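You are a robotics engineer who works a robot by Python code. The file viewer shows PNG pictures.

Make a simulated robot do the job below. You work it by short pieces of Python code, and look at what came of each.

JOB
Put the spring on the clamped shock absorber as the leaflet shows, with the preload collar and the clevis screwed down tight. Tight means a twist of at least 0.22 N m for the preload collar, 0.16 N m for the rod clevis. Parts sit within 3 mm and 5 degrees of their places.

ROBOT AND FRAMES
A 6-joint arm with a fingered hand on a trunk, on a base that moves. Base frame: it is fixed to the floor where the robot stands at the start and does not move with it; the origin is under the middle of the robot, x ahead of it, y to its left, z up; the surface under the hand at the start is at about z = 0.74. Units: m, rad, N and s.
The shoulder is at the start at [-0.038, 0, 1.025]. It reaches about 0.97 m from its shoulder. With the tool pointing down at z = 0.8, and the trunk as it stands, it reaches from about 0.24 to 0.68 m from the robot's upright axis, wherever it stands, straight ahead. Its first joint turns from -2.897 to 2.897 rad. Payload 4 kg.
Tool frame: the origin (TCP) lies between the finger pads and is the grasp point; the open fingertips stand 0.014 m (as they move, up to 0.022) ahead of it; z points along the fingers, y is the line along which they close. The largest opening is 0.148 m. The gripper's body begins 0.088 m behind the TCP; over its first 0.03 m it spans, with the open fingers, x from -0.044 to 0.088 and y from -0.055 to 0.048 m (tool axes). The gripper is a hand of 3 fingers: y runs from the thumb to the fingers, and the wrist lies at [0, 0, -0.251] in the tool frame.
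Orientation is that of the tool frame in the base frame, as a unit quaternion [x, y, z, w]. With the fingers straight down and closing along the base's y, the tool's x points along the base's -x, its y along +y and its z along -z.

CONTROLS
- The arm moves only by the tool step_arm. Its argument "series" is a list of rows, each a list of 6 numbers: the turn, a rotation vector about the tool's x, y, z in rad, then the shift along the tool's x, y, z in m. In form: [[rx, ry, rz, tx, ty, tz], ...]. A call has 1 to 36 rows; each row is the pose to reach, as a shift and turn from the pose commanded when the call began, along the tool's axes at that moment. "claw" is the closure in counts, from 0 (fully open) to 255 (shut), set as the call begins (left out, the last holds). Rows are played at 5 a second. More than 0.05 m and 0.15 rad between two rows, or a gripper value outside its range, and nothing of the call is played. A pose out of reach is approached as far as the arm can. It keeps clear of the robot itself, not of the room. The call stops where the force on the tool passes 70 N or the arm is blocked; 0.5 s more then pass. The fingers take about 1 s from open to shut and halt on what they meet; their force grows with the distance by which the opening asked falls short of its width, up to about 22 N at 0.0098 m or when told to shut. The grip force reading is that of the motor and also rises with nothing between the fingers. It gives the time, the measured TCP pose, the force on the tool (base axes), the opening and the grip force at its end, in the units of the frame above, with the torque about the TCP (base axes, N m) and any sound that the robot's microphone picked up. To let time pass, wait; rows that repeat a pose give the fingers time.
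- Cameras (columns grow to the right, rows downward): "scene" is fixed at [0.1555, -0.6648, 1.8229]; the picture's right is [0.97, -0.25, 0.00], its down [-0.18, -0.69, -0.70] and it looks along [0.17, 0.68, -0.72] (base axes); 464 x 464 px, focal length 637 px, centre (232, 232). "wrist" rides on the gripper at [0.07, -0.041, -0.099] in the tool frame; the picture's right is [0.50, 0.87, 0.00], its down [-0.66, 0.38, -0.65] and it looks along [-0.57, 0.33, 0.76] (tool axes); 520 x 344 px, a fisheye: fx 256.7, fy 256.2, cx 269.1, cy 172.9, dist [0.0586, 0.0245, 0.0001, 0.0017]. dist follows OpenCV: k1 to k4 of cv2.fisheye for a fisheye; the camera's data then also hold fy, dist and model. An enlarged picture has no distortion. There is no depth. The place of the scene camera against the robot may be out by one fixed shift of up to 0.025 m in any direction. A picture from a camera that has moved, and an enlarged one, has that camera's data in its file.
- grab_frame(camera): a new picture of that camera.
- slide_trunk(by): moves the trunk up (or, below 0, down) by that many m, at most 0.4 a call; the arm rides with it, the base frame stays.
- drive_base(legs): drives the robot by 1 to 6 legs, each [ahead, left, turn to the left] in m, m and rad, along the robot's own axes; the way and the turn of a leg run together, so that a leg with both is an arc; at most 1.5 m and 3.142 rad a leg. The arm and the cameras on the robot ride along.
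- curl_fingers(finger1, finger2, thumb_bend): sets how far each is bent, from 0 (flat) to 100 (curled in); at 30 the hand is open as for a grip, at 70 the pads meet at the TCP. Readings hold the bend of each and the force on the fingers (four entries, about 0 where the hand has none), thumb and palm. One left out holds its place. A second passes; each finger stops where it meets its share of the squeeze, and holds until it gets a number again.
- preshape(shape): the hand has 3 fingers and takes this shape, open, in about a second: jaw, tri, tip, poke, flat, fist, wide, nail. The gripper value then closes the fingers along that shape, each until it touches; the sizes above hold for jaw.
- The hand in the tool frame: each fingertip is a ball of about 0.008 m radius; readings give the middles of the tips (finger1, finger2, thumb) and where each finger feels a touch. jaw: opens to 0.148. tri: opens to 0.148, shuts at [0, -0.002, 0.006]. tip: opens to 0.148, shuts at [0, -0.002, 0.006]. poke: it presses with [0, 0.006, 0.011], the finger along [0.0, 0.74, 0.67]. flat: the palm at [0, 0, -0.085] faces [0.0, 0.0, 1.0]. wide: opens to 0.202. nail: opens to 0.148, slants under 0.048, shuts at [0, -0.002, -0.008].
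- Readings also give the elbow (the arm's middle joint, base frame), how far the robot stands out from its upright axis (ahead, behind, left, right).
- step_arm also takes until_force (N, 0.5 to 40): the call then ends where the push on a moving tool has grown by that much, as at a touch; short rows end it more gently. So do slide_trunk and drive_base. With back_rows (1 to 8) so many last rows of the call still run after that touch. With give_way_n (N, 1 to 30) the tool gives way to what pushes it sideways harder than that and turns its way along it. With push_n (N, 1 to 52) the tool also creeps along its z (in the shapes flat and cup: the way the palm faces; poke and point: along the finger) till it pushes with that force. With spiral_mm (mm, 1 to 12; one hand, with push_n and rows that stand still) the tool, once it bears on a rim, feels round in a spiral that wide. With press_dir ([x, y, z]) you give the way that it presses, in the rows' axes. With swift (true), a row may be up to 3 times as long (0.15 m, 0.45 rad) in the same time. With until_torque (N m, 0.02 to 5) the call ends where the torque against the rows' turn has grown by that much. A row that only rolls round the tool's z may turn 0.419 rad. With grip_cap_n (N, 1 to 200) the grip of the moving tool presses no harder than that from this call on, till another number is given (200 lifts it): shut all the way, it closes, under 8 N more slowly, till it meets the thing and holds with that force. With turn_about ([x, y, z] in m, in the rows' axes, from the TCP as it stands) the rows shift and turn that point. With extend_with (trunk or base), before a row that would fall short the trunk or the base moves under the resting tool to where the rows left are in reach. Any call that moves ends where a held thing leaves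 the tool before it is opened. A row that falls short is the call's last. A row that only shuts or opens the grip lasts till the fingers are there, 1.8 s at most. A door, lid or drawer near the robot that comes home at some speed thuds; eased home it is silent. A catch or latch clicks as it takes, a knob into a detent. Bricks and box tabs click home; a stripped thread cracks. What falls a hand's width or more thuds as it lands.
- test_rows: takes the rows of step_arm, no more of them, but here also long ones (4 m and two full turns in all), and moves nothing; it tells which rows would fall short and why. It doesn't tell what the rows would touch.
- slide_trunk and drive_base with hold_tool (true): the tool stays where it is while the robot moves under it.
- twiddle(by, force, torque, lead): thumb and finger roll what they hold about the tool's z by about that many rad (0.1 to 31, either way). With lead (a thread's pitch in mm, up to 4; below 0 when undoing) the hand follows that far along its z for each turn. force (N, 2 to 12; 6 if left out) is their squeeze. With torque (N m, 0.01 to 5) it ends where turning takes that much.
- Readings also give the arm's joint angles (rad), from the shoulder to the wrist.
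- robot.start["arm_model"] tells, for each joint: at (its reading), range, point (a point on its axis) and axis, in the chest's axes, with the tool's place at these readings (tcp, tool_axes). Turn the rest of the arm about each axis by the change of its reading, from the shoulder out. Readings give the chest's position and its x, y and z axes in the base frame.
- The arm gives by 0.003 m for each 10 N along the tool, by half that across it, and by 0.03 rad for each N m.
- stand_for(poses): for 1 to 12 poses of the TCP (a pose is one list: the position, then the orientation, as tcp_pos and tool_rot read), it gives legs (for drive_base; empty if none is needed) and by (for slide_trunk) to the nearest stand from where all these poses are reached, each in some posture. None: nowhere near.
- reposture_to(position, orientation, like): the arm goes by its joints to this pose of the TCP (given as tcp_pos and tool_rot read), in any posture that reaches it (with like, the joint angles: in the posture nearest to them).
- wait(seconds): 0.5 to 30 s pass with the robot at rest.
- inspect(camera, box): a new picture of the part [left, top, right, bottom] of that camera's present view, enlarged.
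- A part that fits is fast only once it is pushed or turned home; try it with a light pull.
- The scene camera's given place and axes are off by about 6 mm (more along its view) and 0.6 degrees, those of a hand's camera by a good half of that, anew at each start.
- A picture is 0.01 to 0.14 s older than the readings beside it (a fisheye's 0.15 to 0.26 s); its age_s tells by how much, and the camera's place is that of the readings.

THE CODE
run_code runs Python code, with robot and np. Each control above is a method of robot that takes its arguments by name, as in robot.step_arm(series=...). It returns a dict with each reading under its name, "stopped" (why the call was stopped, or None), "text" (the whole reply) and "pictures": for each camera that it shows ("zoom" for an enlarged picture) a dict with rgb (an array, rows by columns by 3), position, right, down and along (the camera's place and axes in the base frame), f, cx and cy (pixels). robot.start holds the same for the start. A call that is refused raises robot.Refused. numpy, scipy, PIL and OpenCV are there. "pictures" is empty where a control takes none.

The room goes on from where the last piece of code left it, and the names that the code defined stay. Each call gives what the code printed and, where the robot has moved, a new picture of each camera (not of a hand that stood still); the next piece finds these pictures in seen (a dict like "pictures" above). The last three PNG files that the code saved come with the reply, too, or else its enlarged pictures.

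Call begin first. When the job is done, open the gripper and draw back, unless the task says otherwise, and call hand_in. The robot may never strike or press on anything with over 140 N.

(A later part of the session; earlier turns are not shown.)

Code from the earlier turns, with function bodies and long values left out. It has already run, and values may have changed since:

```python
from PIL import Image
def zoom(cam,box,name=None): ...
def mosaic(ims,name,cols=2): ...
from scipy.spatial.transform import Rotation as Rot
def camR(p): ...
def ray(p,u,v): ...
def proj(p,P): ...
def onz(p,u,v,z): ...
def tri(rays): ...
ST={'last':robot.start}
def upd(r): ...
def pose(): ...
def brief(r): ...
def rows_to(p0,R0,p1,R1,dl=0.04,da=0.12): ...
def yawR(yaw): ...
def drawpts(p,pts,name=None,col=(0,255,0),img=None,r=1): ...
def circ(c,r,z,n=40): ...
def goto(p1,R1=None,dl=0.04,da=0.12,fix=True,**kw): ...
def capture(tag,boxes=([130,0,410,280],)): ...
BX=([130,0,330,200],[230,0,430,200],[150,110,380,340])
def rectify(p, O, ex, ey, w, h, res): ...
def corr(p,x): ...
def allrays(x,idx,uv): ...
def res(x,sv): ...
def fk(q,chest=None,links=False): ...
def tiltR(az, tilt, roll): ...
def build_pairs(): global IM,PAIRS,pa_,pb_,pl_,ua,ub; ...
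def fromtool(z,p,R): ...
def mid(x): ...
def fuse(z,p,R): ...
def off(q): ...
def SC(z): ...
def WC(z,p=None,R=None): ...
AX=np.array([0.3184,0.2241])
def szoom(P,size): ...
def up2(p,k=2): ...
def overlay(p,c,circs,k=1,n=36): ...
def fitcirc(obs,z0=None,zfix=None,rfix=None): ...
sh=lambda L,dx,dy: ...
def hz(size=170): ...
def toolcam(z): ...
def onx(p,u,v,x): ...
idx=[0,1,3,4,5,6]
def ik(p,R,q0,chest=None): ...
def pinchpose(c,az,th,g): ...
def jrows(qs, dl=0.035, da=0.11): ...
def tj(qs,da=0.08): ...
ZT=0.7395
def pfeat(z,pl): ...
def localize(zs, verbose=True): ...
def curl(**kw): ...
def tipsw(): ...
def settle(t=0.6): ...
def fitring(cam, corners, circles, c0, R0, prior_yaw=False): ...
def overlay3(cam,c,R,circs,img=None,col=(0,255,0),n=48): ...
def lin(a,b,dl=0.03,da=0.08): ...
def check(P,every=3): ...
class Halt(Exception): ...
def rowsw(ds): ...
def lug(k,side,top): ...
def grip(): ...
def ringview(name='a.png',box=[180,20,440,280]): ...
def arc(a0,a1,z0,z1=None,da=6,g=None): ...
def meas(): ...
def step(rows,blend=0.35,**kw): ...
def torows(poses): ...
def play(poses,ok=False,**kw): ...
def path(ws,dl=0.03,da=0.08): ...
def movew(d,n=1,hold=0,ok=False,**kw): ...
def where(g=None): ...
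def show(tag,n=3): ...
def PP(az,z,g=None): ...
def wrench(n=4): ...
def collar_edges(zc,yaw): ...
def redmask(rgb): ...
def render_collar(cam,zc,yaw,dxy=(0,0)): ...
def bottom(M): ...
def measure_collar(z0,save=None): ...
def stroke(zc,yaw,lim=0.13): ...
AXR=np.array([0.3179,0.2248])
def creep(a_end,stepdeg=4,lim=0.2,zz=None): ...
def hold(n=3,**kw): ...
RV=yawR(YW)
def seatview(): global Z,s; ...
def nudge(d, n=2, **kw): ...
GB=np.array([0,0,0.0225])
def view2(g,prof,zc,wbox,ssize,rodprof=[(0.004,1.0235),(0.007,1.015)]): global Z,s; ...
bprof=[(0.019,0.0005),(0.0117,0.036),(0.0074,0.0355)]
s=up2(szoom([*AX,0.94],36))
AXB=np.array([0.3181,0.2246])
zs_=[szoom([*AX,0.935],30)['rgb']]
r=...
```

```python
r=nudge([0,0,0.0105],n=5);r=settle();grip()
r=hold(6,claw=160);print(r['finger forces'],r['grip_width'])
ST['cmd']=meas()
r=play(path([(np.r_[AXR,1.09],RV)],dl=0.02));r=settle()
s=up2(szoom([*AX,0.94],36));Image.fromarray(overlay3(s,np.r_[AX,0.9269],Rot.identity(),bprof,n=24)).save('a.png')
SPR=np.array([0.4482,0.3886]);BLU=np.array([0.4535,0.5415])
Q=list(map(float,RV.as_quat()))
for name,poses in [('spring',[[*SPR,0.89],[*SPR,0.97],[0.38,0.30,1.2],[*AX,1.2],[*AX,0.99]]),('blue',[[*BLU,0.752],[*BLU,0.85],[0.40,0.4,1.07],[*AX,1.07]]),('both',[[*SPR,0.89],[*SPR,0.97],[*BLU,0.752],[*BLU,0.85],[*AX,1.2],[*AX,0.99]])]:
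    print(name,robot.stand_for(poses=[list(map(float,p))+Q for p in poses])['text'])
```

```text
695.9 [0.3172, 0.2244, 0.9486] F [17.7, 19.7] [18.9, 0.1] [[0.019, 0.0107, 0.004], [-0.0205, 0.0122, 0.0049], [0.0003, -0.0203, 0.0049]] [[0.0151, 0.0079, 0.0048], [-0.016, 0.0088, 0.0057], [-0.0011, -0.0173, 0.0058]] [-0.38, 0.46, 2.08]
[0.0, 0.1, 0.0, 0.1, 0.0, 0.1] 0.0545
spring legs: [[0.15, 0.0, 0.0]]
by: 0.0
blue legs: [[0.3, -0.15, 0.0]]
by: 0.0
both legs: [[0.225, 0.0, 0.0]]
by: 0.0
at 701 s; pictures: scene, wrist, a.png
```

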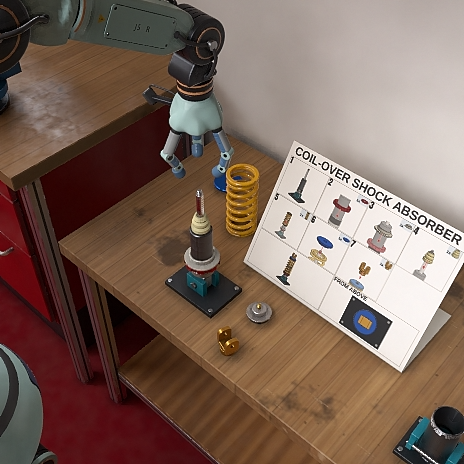

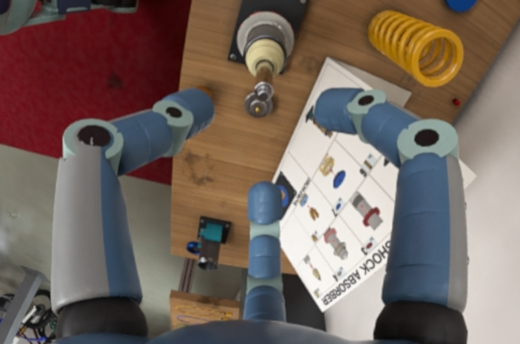

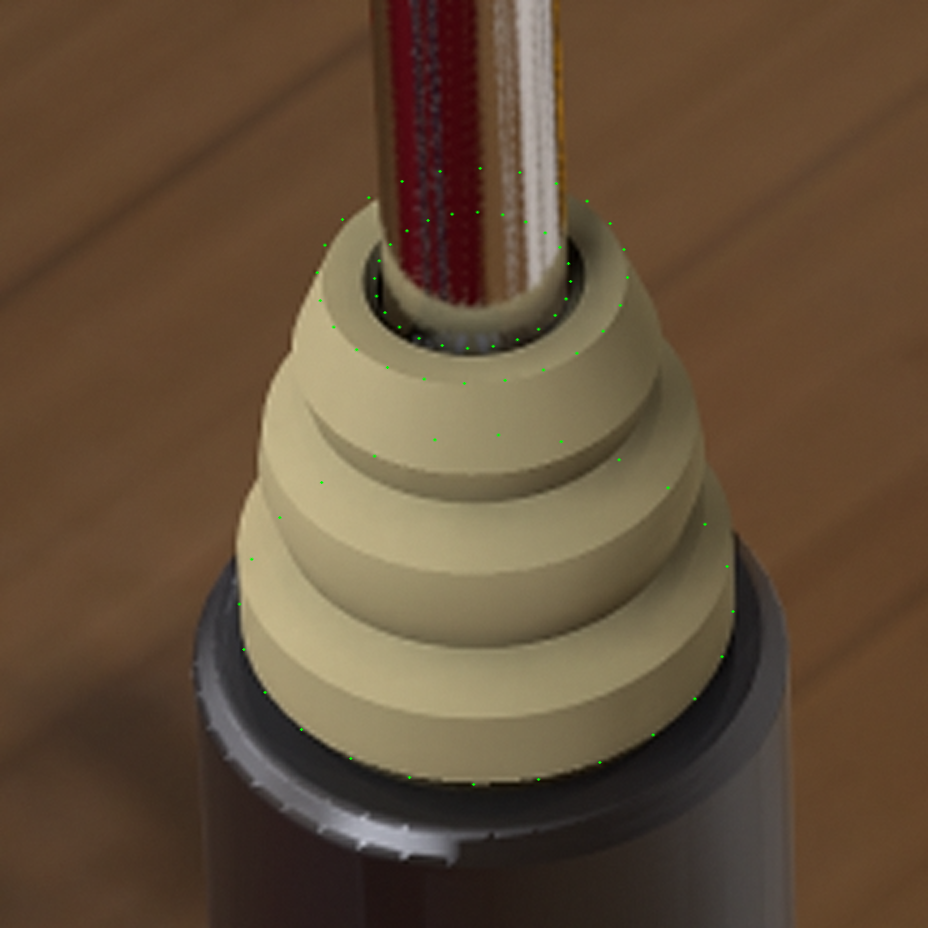

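```python
r=play(path([(np.r_[AXR,1.14],RV)]),claw=100)
r=upd(robot.drive_base(legs=[[0.142,0.061,0.0]],until_force=10));print(r['text'])
r=settle(1.0);ST['cmd']=meas()
zs=[WC(zoom('wrist',b)) for b in BX];x=localize(zs)
for p in [[*SPR,0.89],[*BLU,0.752],[*AX,1.2],[*AX,0.99]]:
    q,e=ik(np.array(p),RV,r['joint angles']);print(p,np.round(q[idx],2),e)
```

```text
time_s: 705.1
tcp_pos: [0.3989, 0.3598, 1.1404]
tool_rot: [0.572, 0.82, -0.001, 0.0]
ft_force: [0.4, 0.0, -0.5]
ft_torque: [-0.01, 0.03, -0.01]
grip_width: 0.0896
grasp_force: 0.0
shape: jaw
bend: [46.0, 46.0, 46.0]
finger forces: [0.1, 0.1, 0.0, 0.0, 0.0, 0.1]
fingertips: [[0.0463, 0.0261, 0.0065], [-0.046, 0.0269, 0.0054], [-0.0007, -0.0527, 0.005]]
joint angles: [0.131, 0.323, 0.0, 1.532, 0.012, 1.196, 0.147]
elbow: [0.1029, 0.1979, 1.4838]
trunk travel left (down, up): [-0.304, 0.013]
robot x, y, heading: [-0.0508, 0.11, 0.636]
stands out: [0.569, 0.26, 0.334, 0.26]
chest position: [-0.0811, 0.0873, 1.1593]
chest axes: [[0.8023, 0.5897, -0.0927], [-0.5923, 0.8057, -0.0004], [0.0745, 0.0552, 0.9957]]
n 2877 med 0.2943058180579311 mrad; true-reported: rot [ 0.0013 -0.0009  0.0003] pos [-0.0009 -0.0011  0.0004]
[np.float64(0.4482), np.float64(0.3886), 0.89] [0.12 0.79 1.5  0.02 0.76 0.15] 9.209581094922141e-10
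[np.float64(0.4535), np.float64(0.5415), 0.752] [-0.07  1.3   0.84 -0.01  0.91  0.36] 2.339124491916601e-14
[np.float64(0.3184), np.float64(0.2241), 1.2] [ 0.35 -0.04  1.86  0.03  1.24 -0.08] 7.905809547070666e-11
[np.float64(0.3184), np.float64(0.2241), 0.99] [ 0.34  0.25  2.17  0.05  0.63 -0.09] 8.94111905813538e-09
at 706 s; pictures: scene, wrist, 721_zoom.png, 722_zoom.png, 723_zoom.png
```

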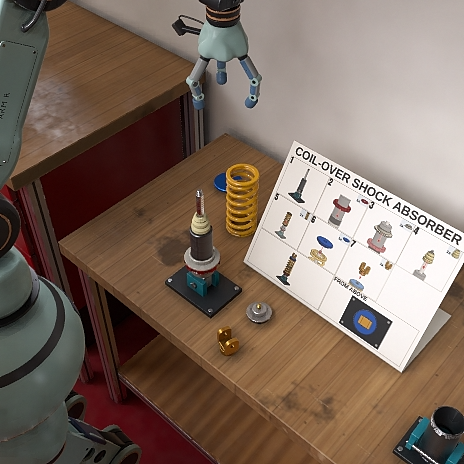

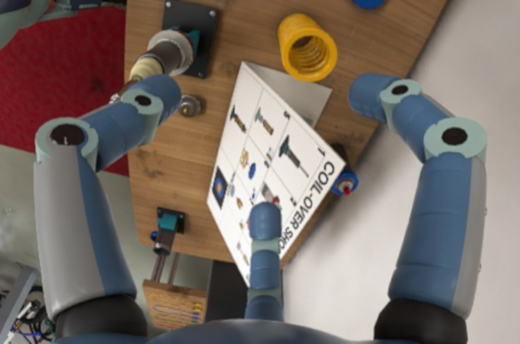

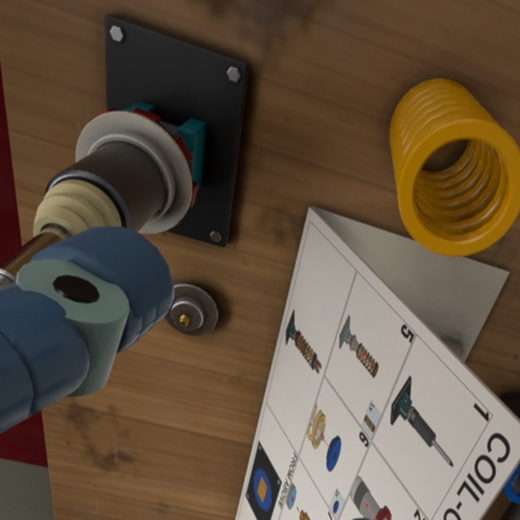

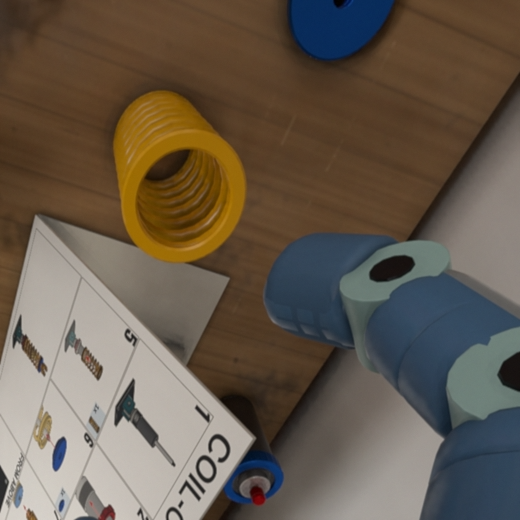

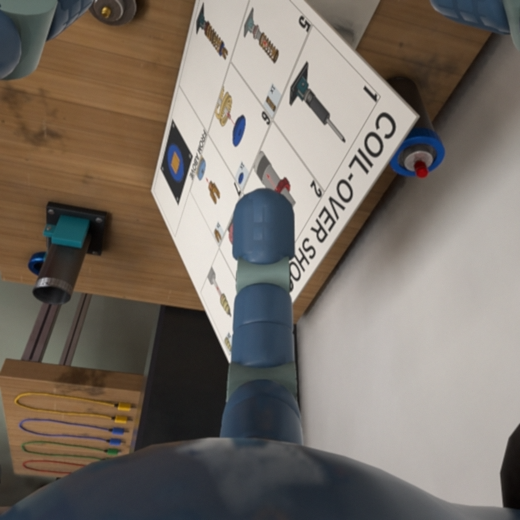

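```python
RS=yawR(np.radians(-27))
r=play(path([(np.r_[SPR,1.08],RS),(np.r_[SPR,0.94],RS)],dl=0.015),claw=85);r=hold(2);r=settle();grip()
Z=up2(WC(zoom('wrist',[175,10,355,190])))
Image.fromarray(overlay3(Z,np.r_[SPR,0],Rot.identity(),[(0.0365,0.904),(0.0274,0.904),(0.037,ZT)])).save('a.png')
s=up2(szoom([*SPR,0.86],110));Image.fromarray(overlay3(s,np.r_[SPR,0],Rot.identity(),[(0.0365,0.904),(0.0274,0.904),(0.037,ZT)])).save('b.png')
```

```text
711.5 [0.4474, 0.3876, 0.9399] F [0.0, 0.0] [0.0, 0.0] [[0.0485, 0.0281, 0.0061], [-0.0499, 0.0276, 0.0063], [-0.0001, -0.0571, 0.0065]] None [0.02, 0.02, 0.3]
at 712 s; pictures: scene, wrist, a.png, b.png
```

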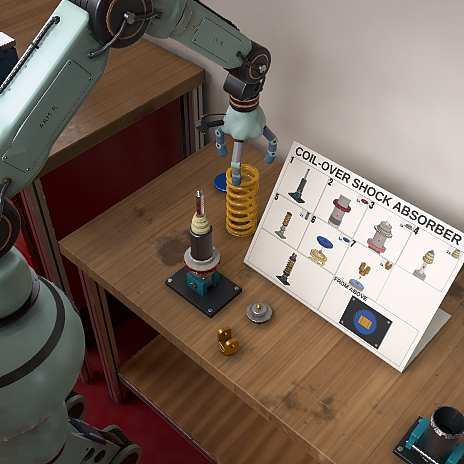

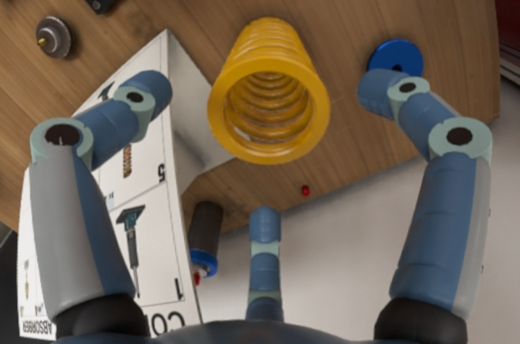

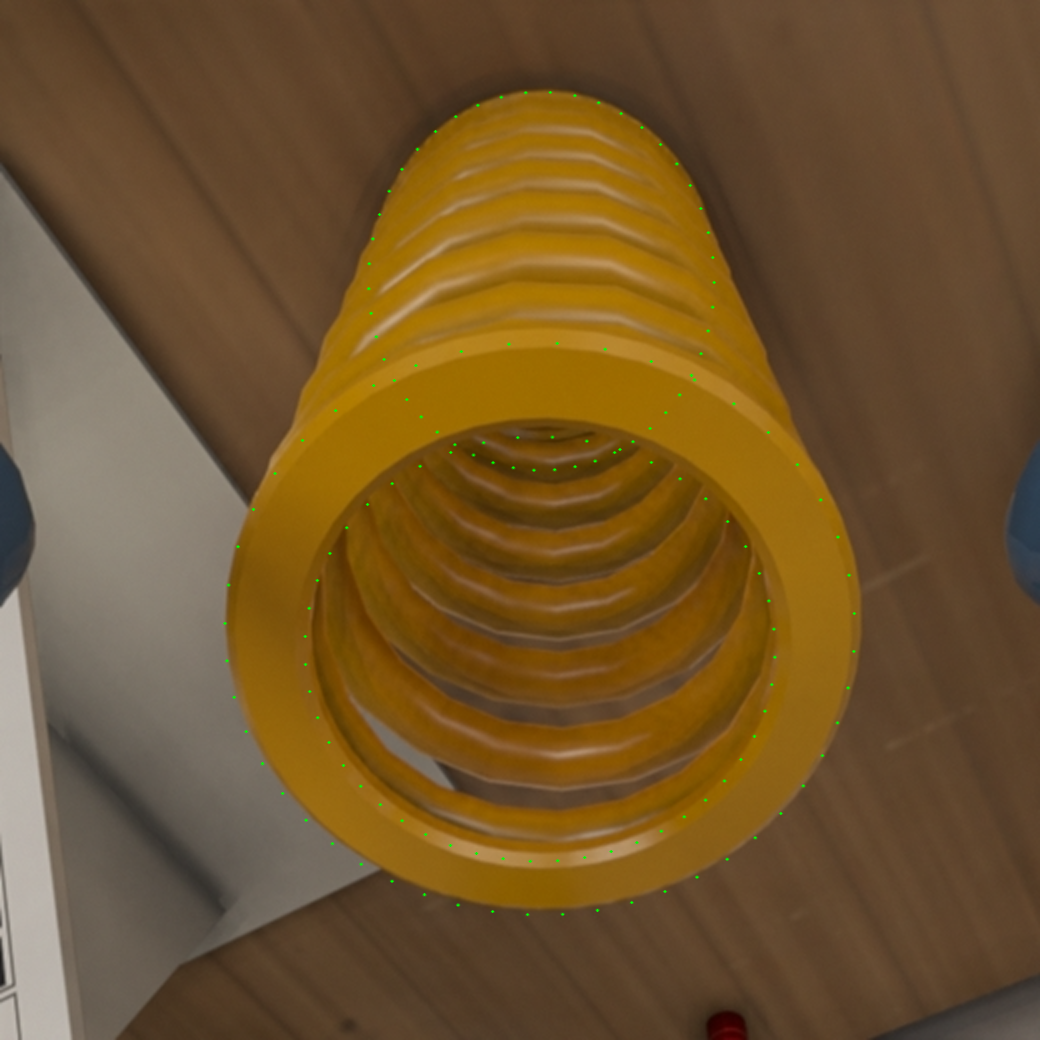

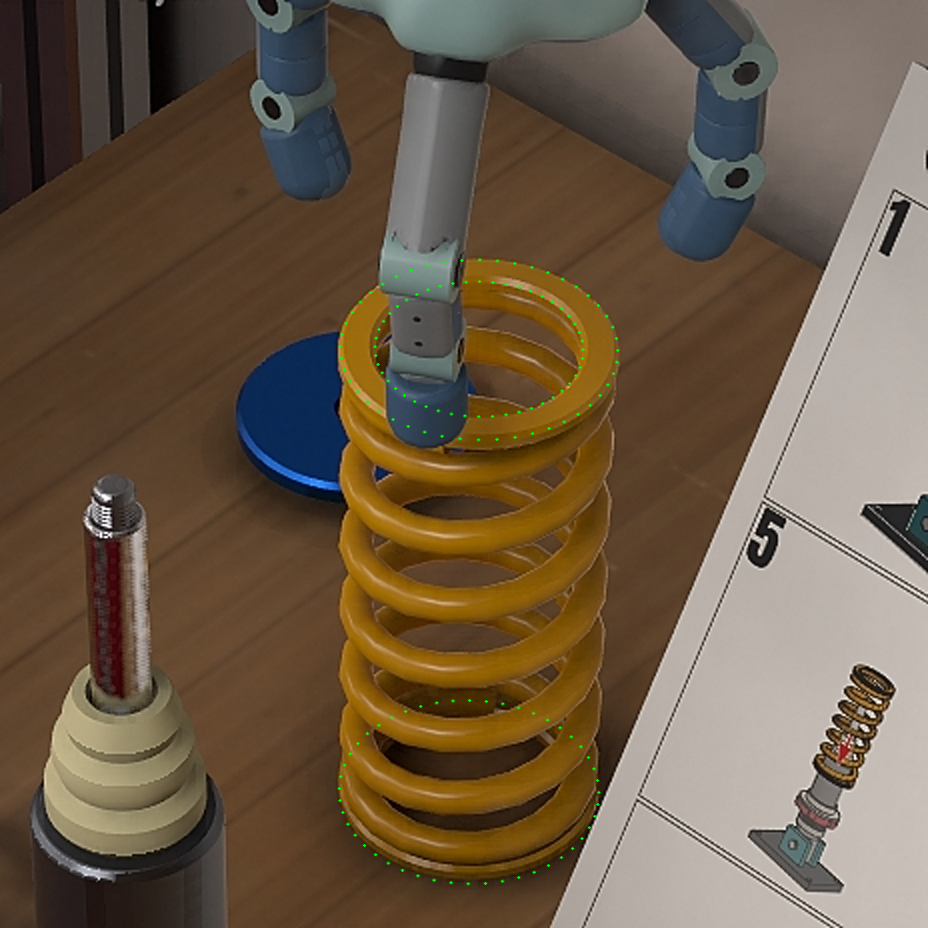

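```python
SP2=SPR+[-0.0003,0.0002]
r=play(path([(np.r_[SP2,0.897],RS)],dl=0.005),until_force=3,claw=110);r=hold(2);r=settle();grip();print(r['grip_width'])
r=hold(10,claw=255,grip_cap_n=6);r=settle();grip()
r=hold(6,claw=255,grip_cap_n=18);r=settle();grip();print(r['grip_width'])
r=movew([0,0,0.012],n=8);r=settle();grip();print(r['ft_torque'])
GSP=np.array([0,0,0.897-ZT])
def springview(name='b.png'):
    p,R=meas();c=p+R.apply(GSP)
    s=up2(szoom(c+[0,0,0.085],100));Image.fromarray(overlay3(s,c,Rot.identity(),[(0.0365,0.1655),(0.0274,0.1655),(0.037,0)])).save(name)
    Z=up2(WC(zoom('wrist',[155,15,375,235])));Image.fromarray(overlay3(Z,c,Rot.identity(),[(0.0365,0.1655),(0.0274,0.1655),(0.037,0)])).save('a.png')
springview()
```

```text
714.7 [0.4491, 0.3873, 0.8971] F [0.1, 0.0] [0.1, 0.0] [[0.0436, 0.0251, 0.0058], [-0.0428, 0.0248, 0.0057], [0.0, -0.0496, 0.0059]] None [-0.15, -0.25, 0.13]
0.0841
718.3 [0.4489, 0.3873, 0.8964] F [5.8, 5.2] [4.8, 0.1] [[0.0376, 0.0218, 0.0056], [-0.0365, 0.0211, 0.0059], [0.0001, -0.0421, 0.0062]] [[0.0331, 0.0196, 0.0065], [-0.0312, 0.019, 0.0058], [0.0011, -0.0358, 0.0054]] [0.04, -0.02, -0.14]
720.2 [0.4486, 0.3875, 0.8973] F [16.1, 15.1] [16.4, 0.0] [[0.0376, 0.0218, 0.0056], [-0.0361, 0.0209, 0.0053], [-0.0005, -0.04, 0.0052]] [[0.0345, 0.0197, 0.0055], [-0.031, 0.0185, 0.0048], [0.0005, -0.0364, 0.0053]] [-0.51, -1.25, -0.03]
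0.0681
722.7 [0.4463, 0.3864, 0.9097] F [17.0, 15.4] [15.1, 0.0] [[0.0376, 0.0218, 0.0056], [-0.0358, 0.0214, 0.0059], [-0.0005, -0.04, 0.0052]] [[0.0342, 0.0199, 0.0059], [-0.0309, 0.018, 0.0069], [0.0013, -0.0348, 0.0048]] [0.17, -0.18, -8.13]
[-0.02, -0.02, 0.01]
at 723 s; pictures: scene, wrist, b.png, a.png
```

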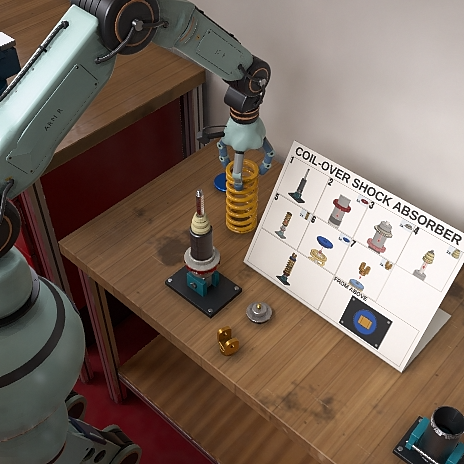

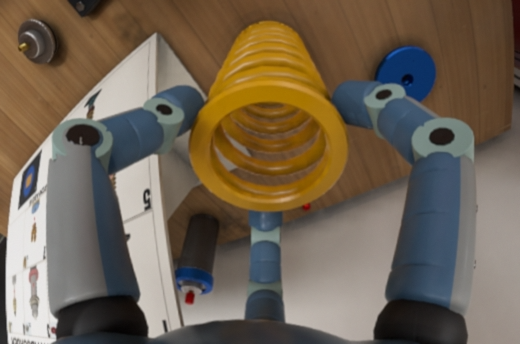

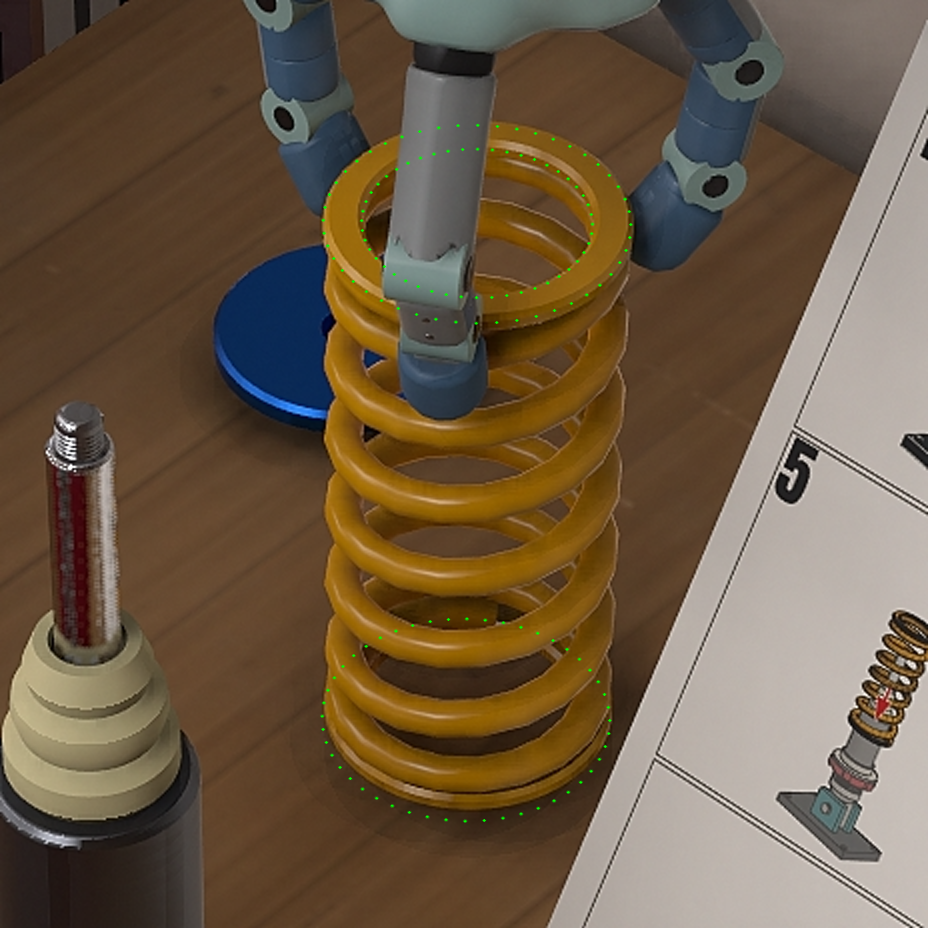

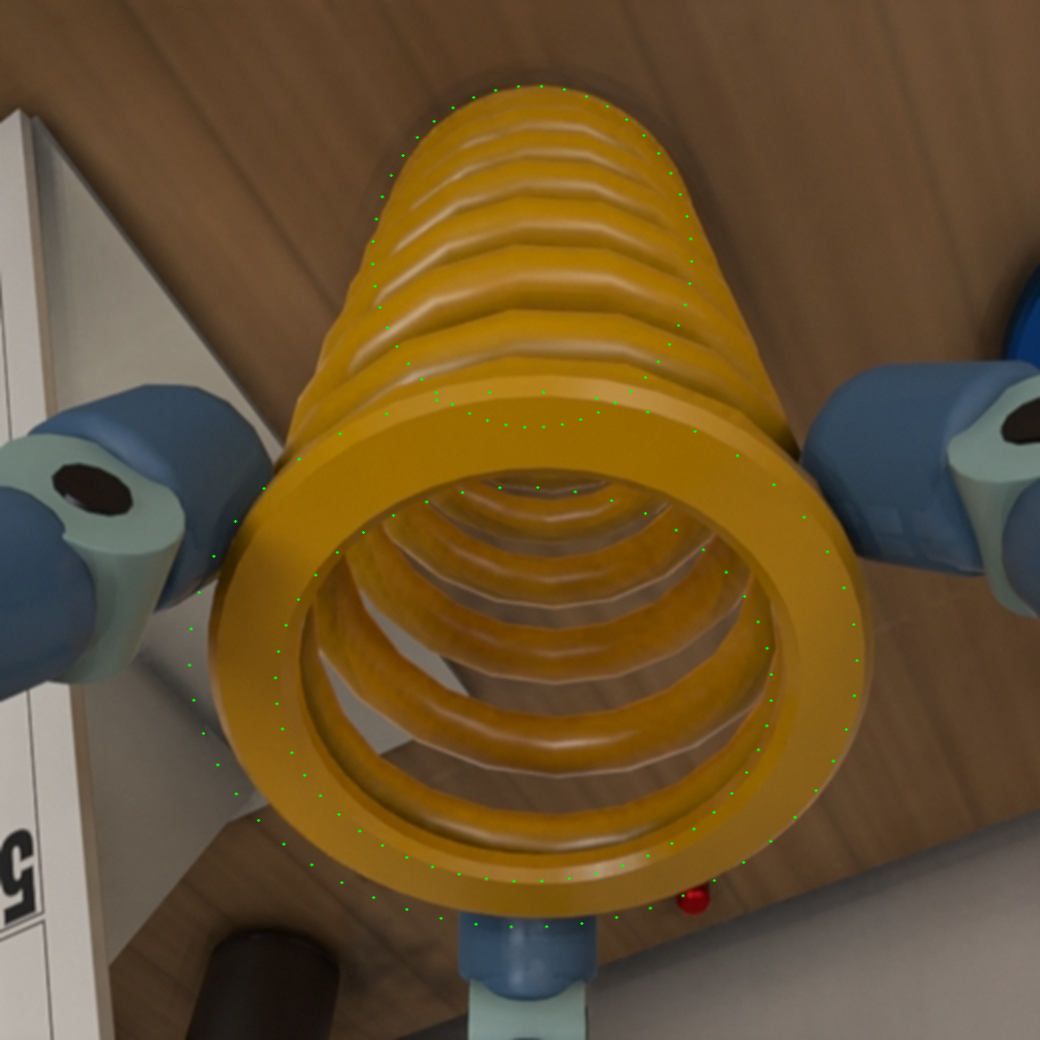

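```python
r=hold(5,claw=255,grip_cap_n=22);r=settle();grip()
ims=[zoom('wrist',[155,35,375,255])['rgb']]
for k in range(2):
    p,R=ST['cmd']
    ds=[[0,0,0.012],[0,0,0.012],[0,0,0],[0,0,0],[-0.006,0.004,0.006],[-0.012,0.008,0.012],[-0.012,0.008,0.012],[-0.006,0.004,0.006],[0,0,0],[0,0,0]]
    r=play([(p+np.array(d,float),R) for d in ds]);r=settle(4);grip()
    ims.append(zoom('wrist',[155,35,375,255])['rgb'])
mosaic(ims,'a.png',3)
print([float(np.abs(i.astype(float)-ims[0])[190:450,120:420].mean()) for i in ims])
```

```text
724.4 [0.4463, 0.3863, 0.9096] F [20.3, 18.8] [17.9, 0.1] [[0.0376, 0.0218, 0.0056], [-0.035, 0.0214, 0.0063], [-0.0005, -0.04, 0.0052]] [[0.0338, 0.0199, 0.0059], [-0.0311, 0.0194, 0.0053], [0.0008, -0.0354, 0.0055]] [-0.16, 0.03, -8.27]
730.9 [0.4474, 0.3884, 0.9104] F [21.2, 19.8] [17.7, 0.0] [[0.0376, 0.0218, 0.0056], [-0.035, 0.0214, 0.0063], [-0.0005, -0.04, 0.0052]] [[0.0343, 0.0204, 0.0058], [-0.0317, 0.0192, 0.0057], [0.0009, -0.0351, 0.0042]] [-0.12, -0.02, -8.41]
737.0 [0.4464, 0.3886, 0.9109] F [21.3, 19.3] [17.6, 0.0] [[0.0376, 0.0218, 0.0056], [-0.035, 0.0214, 0.0063], [0.0001, -0.0404, 0.0062]] [[0.0328, 0.0207, 0.0056], [-0.031, 0.0187, 0.0052], [0.0016, -0.0347, 0.0055]] [0.02, -0.14, -8.43]
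[0.0, 4.728132478632479, 2.741965811965812]
at 737 s; pictures: scene, wrist, a.png
```

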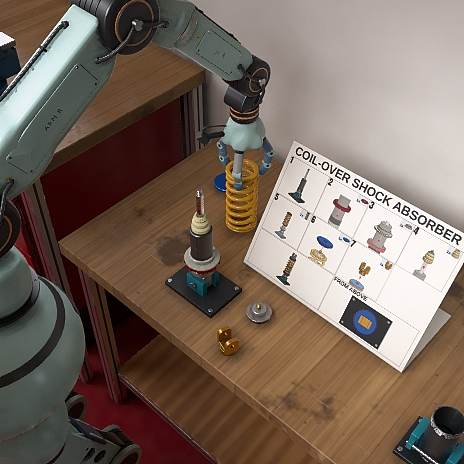

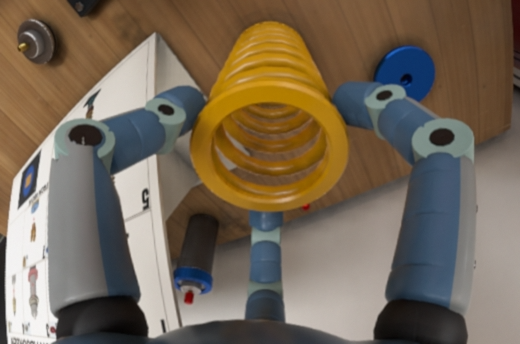

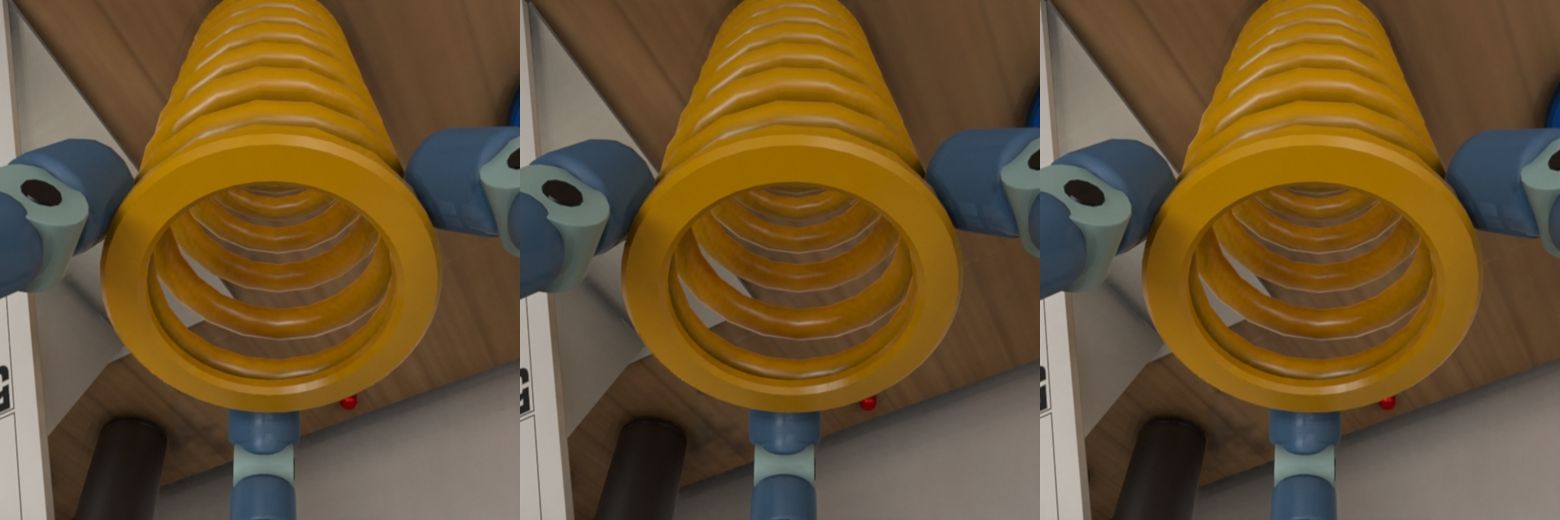

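```python
AXS=np.array([0.3190,0.2245])
r=play(path([(np.array([0.44,0.39,1.05]),RS),(np.array([0.42,0.37,1.21]),RS)],dl=0.012));grip()
r=play(path([(np.r_[AXS,1.21],RS)],dl=0.008));r=hold(2);r=settle(1);grip()
r=play(path([(np.r_[AXS,1.13],RS)],dl=0.005),until_force=4);r=hold(2);r=settle(1);grip()
def springview():
    global s,Z
    p,R=meas();c=p+R.apply(GSP)
    s=up2(szoom(c+[0,0,0.06],120));im=overlay3(s,c,Rot.identity(),[(0.0365,0.1655),(0.0274,0.1655),(0.037,0)]);Image.fromarray(im).save('b.png')
    Z=up2(WC(zoom('wrist',[165,0,365,200])));im=overlay3(Z,c,Rot.identity(),[(0.0365,0.1655),(0.0274,0.1655),(0.037,0)])
    overlay3(Z,np.r_[AX,0],Rot.identity(),[(0.037,0.8434),(0.0226,0.922)],img=im,col=(0,255,255));Image.fromarray(im).save('a.png')
springview()
```

```text
742.5 [0.4159, 0.371, 1.2101] F [22.3, 19.5] [17.8, 0.0] [[0.0376, 0.0218, 0.0056], [-0.035, 0.0214, 0.0063], [0.0, -0.0394, 0.0059]] [[0.0341, 0.0198, 0.0056], [-0.0303, 0.0197, 0.0057], [0.0009, -0.0348, 0.0057]] [0.5, -0.2, -8.5]
748.9 [0.3163, 0.225, 1.2107] F [21.6, 18.4] [16.0, 0.1] [[0.0375, 0.0233, 0.0057], [-0.0364, 0.0212, 0.0061], [0.0, -0.0394, 0.0059]] [[0.0324, 0.0214, 0.0064], [-0.0307, 0.0197, 0.0059], [0.0008, -0.0345, 0.0049]] [0.2, -0.36, -8.13]
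754.2 [0.3183, 0.223, 1.1301] F [22.2, 18.2] [16.5, 0.0] [[0.0375, 0.0233, 0.0057], [-0.0364, 0.0212, 0.0061], [0.0, -0.0394, 0.0059]] [[0.0329, 0.0209, 0.0065], [-0.03, 0.0201, 0.0059], [0.0013, -0.0344, 0.005]] [-0.04, 0.08, -8.26]
at 754 s; pictures: scene, wrist, b.png, a.png
```

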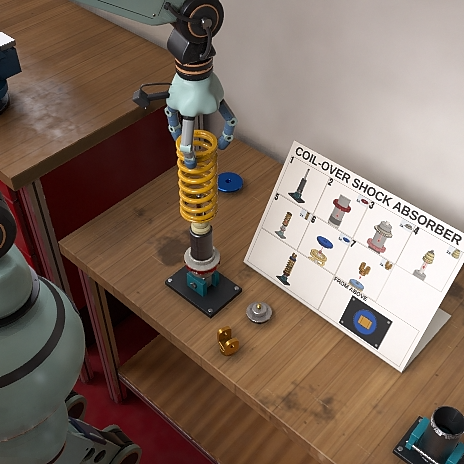

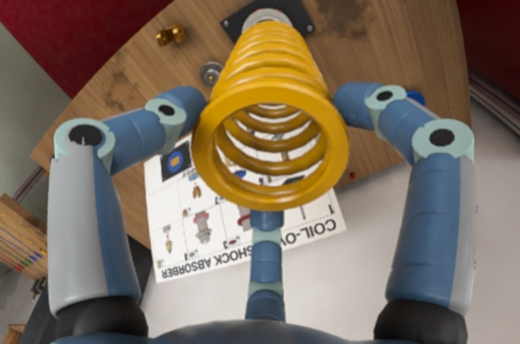

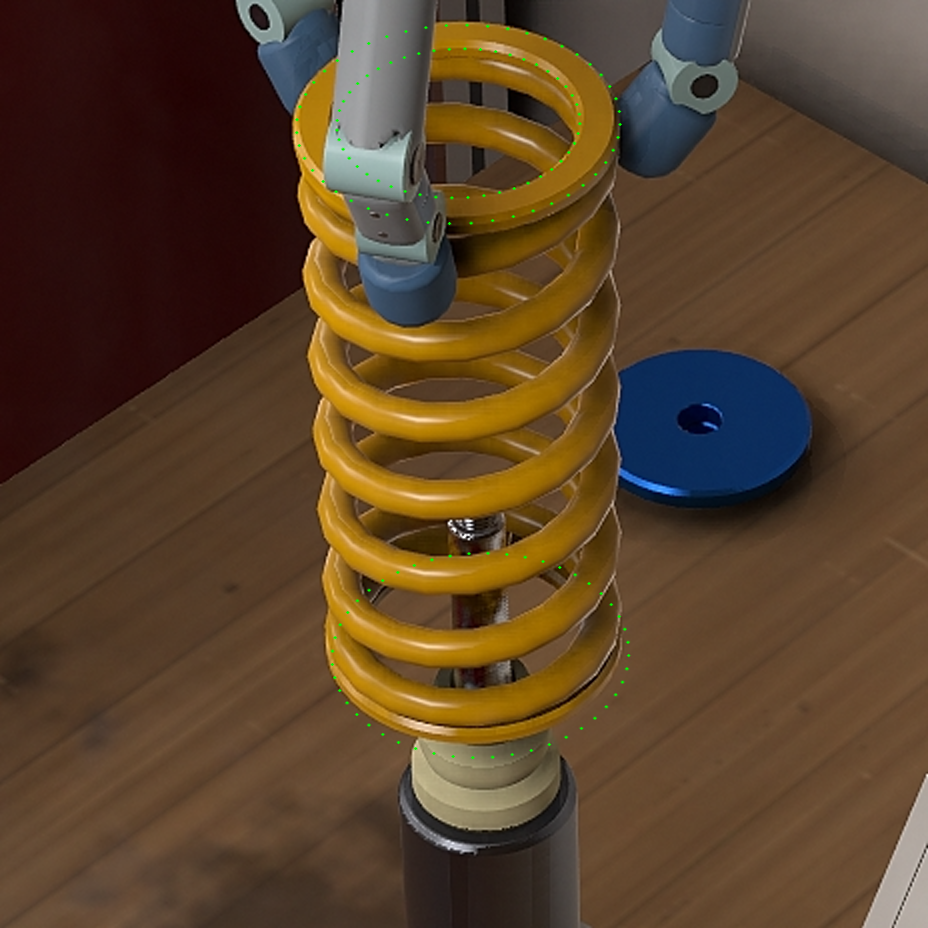

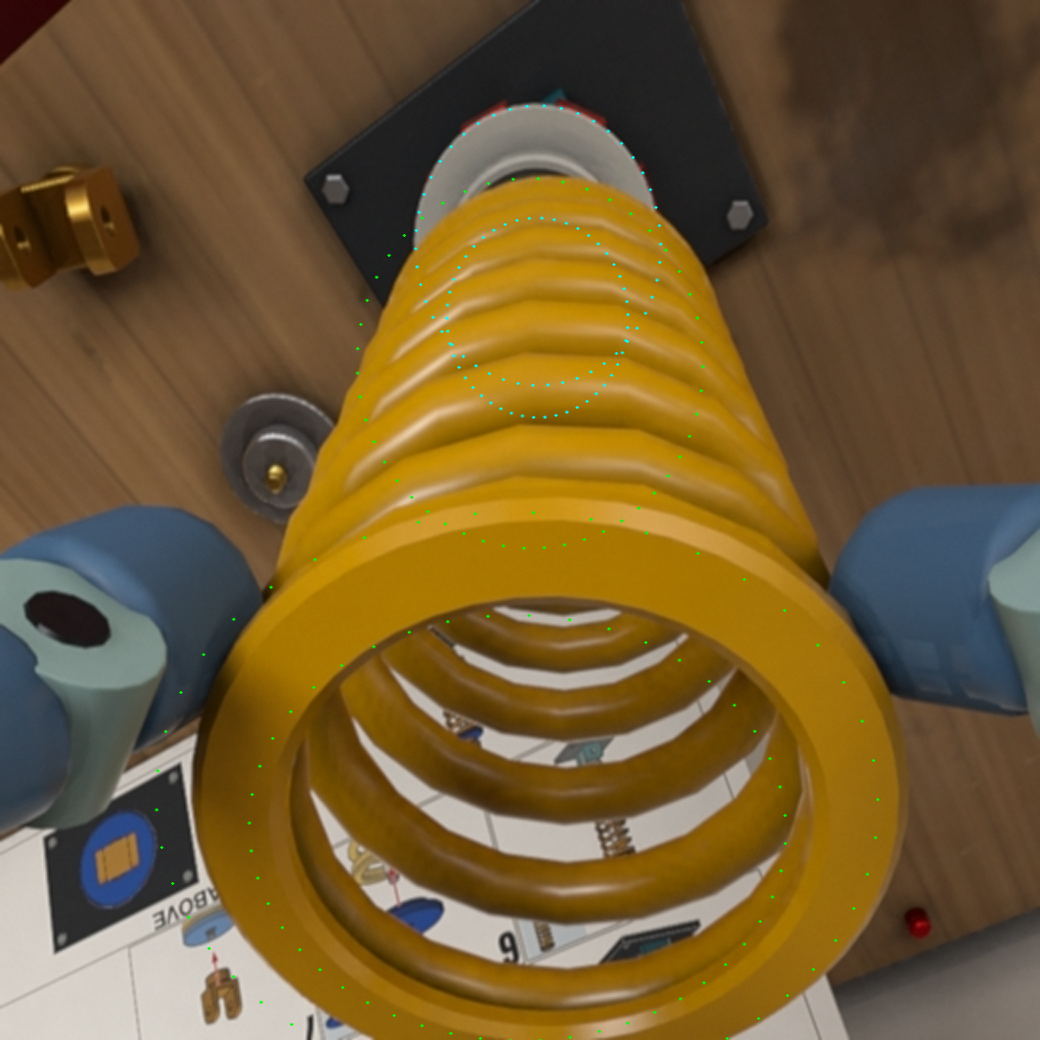

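```python
r=nudge([0.0009,-0.0025,0],n=3)
p,R=meas();r=nudge([0,0,(0.861+GSP[2])-p[2]],n=30,until_force=4);r=settle(1);grip()
def footview():
    global s,Z
    s=up2(szoom([*AX,0.86],50));Image.fromarray(overlay3(s,np.r_[AX,0],Rot.identity(),[(0.037,0.8434),(0.037,where(GSP)[2])])).save('b.png')
    Z=up2(WC(zoom('wrist',[205,0,335,130])));im=overlay3(Z,np.r_[AX,0],Rot.identity(),[(0.037,0.8434),(0.037,where(GSP)[2])],col=(0,255,255));Image.fromarray(im).save('a.png')
footview()
```

```text
762.5 [0.3182, 0.2222, 1.0185] F [21.9, 18.4] [16.1, 0.0] [[0.0375, 0.0233, 0.0057], [-0.0364, 0.0212, 0.0061], [0.0, -0.0394, 0.0059]] [[0.0333, 0.0216, 0.0059], [-0.0314, 0.0202, 0.0062], [0.0005, -0.0343, 0.0041]] [0.09, 0.16, -8.24]
at 763 s; pictures: scene, wrist, b.png, a.png
```

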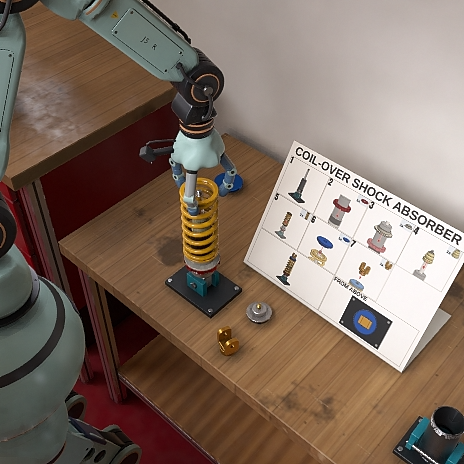

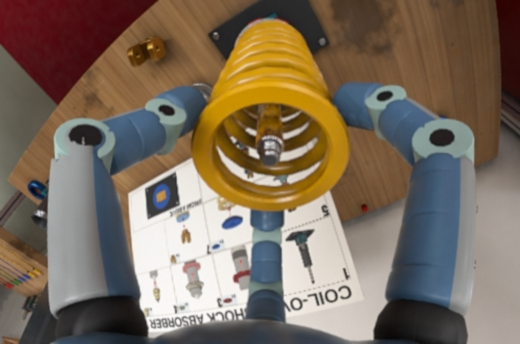

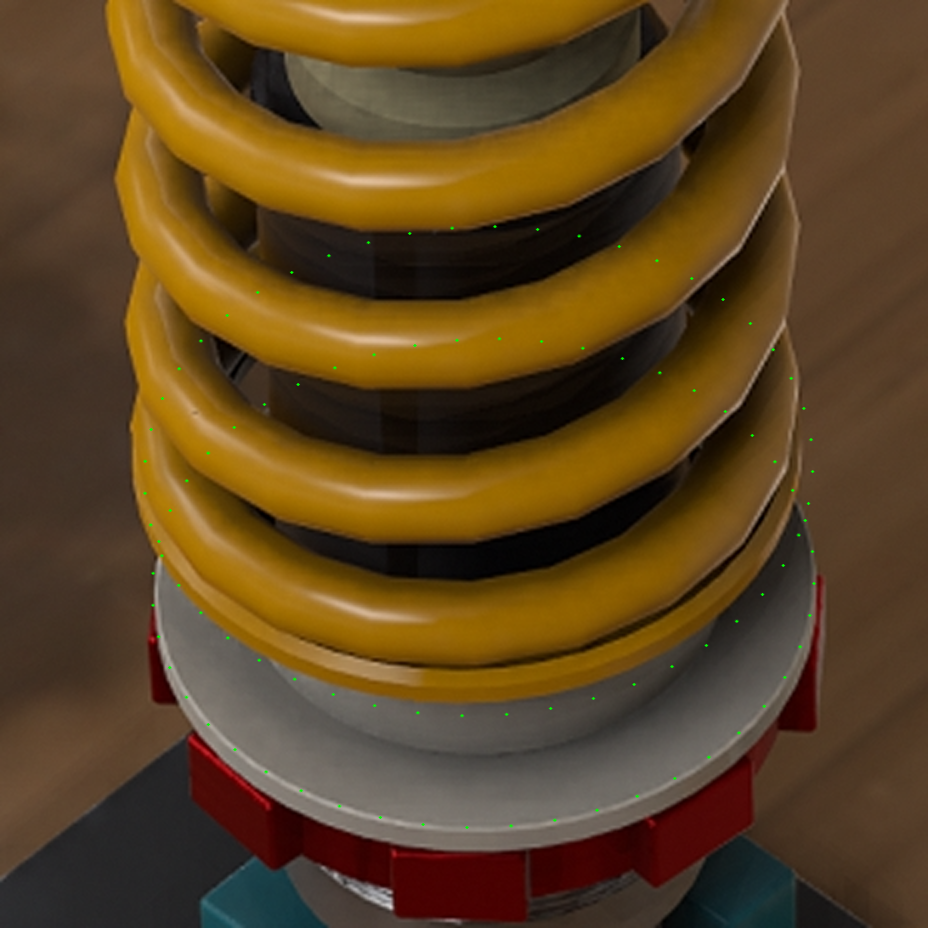

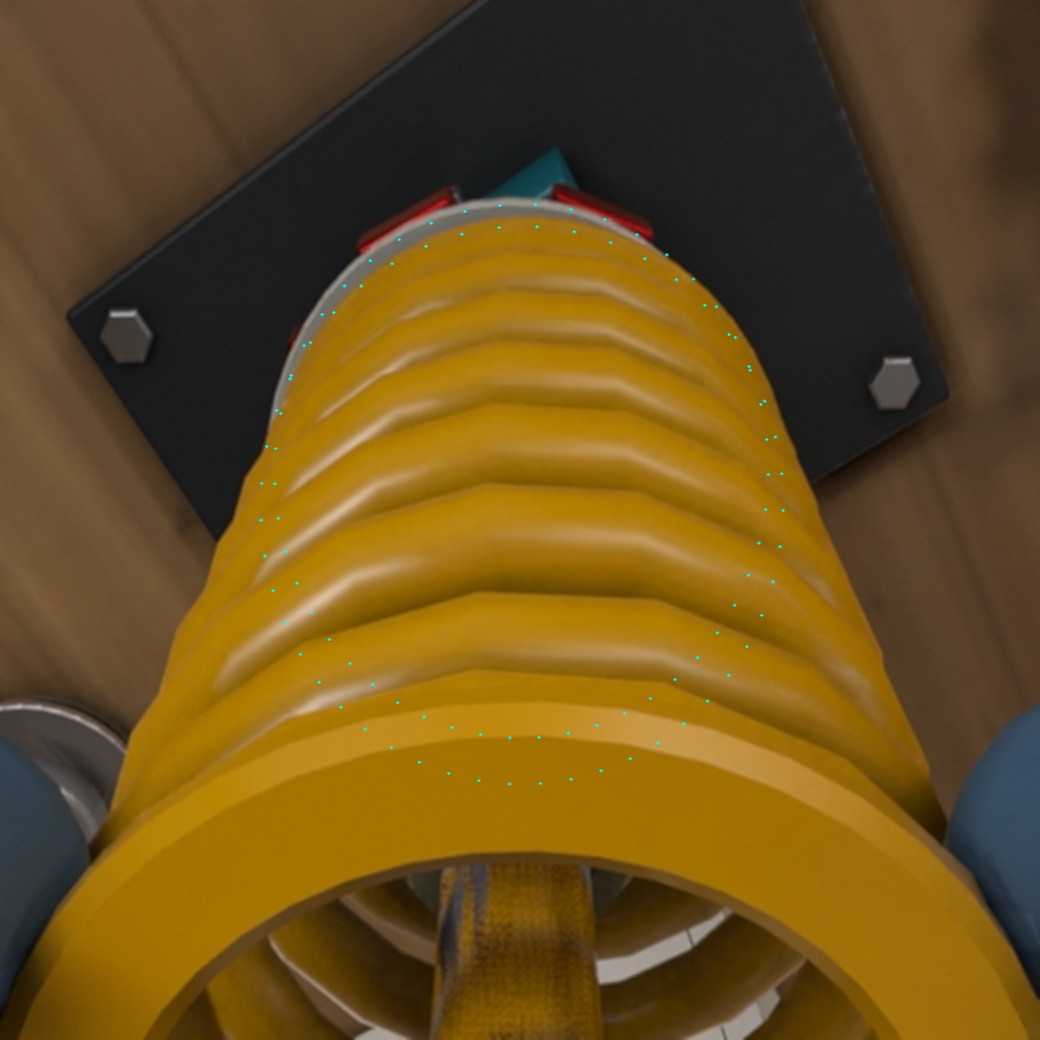

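```python
r=nudge([0.001,-0.0013,-0.002],n=3);r=settle(1)
footview()
r=nudge([0,0,-0.022],n=24,until_force=4);r=settle(1);grip();print(where(GSP))
Image.fromarray(overlay3(up2(szoom([*AX,0.86],50)),np.r_[AX,0],Rot.identity(),[(0.037,0.8434)])).save('c.png')
```

```text
STOP stopped in row 20: the force on the tool changed by as much as was asked; the commanded pose now lies on the row's line, as far along as the tool got
769.9 [0.3191, 0.2209, 1.0029] F [21.5, 19.2] [15.8, 0.0] [[0.0375, 0.0233, 0.0057], [-0.035, 0.0226, 0.0062], [0.0, -0.0394, 0.0059]] [[0.0338, 0.0204, 0.0059], [-0.0308, 0.0199, 0.0058], [0.0013, -0.0341, 0.006]] [-0.05, -0.01, -6.28]
[0.3196 0.221  0.8452]
at 770 s; pictures: scene, wrist, b.png, a.png, c.png
```

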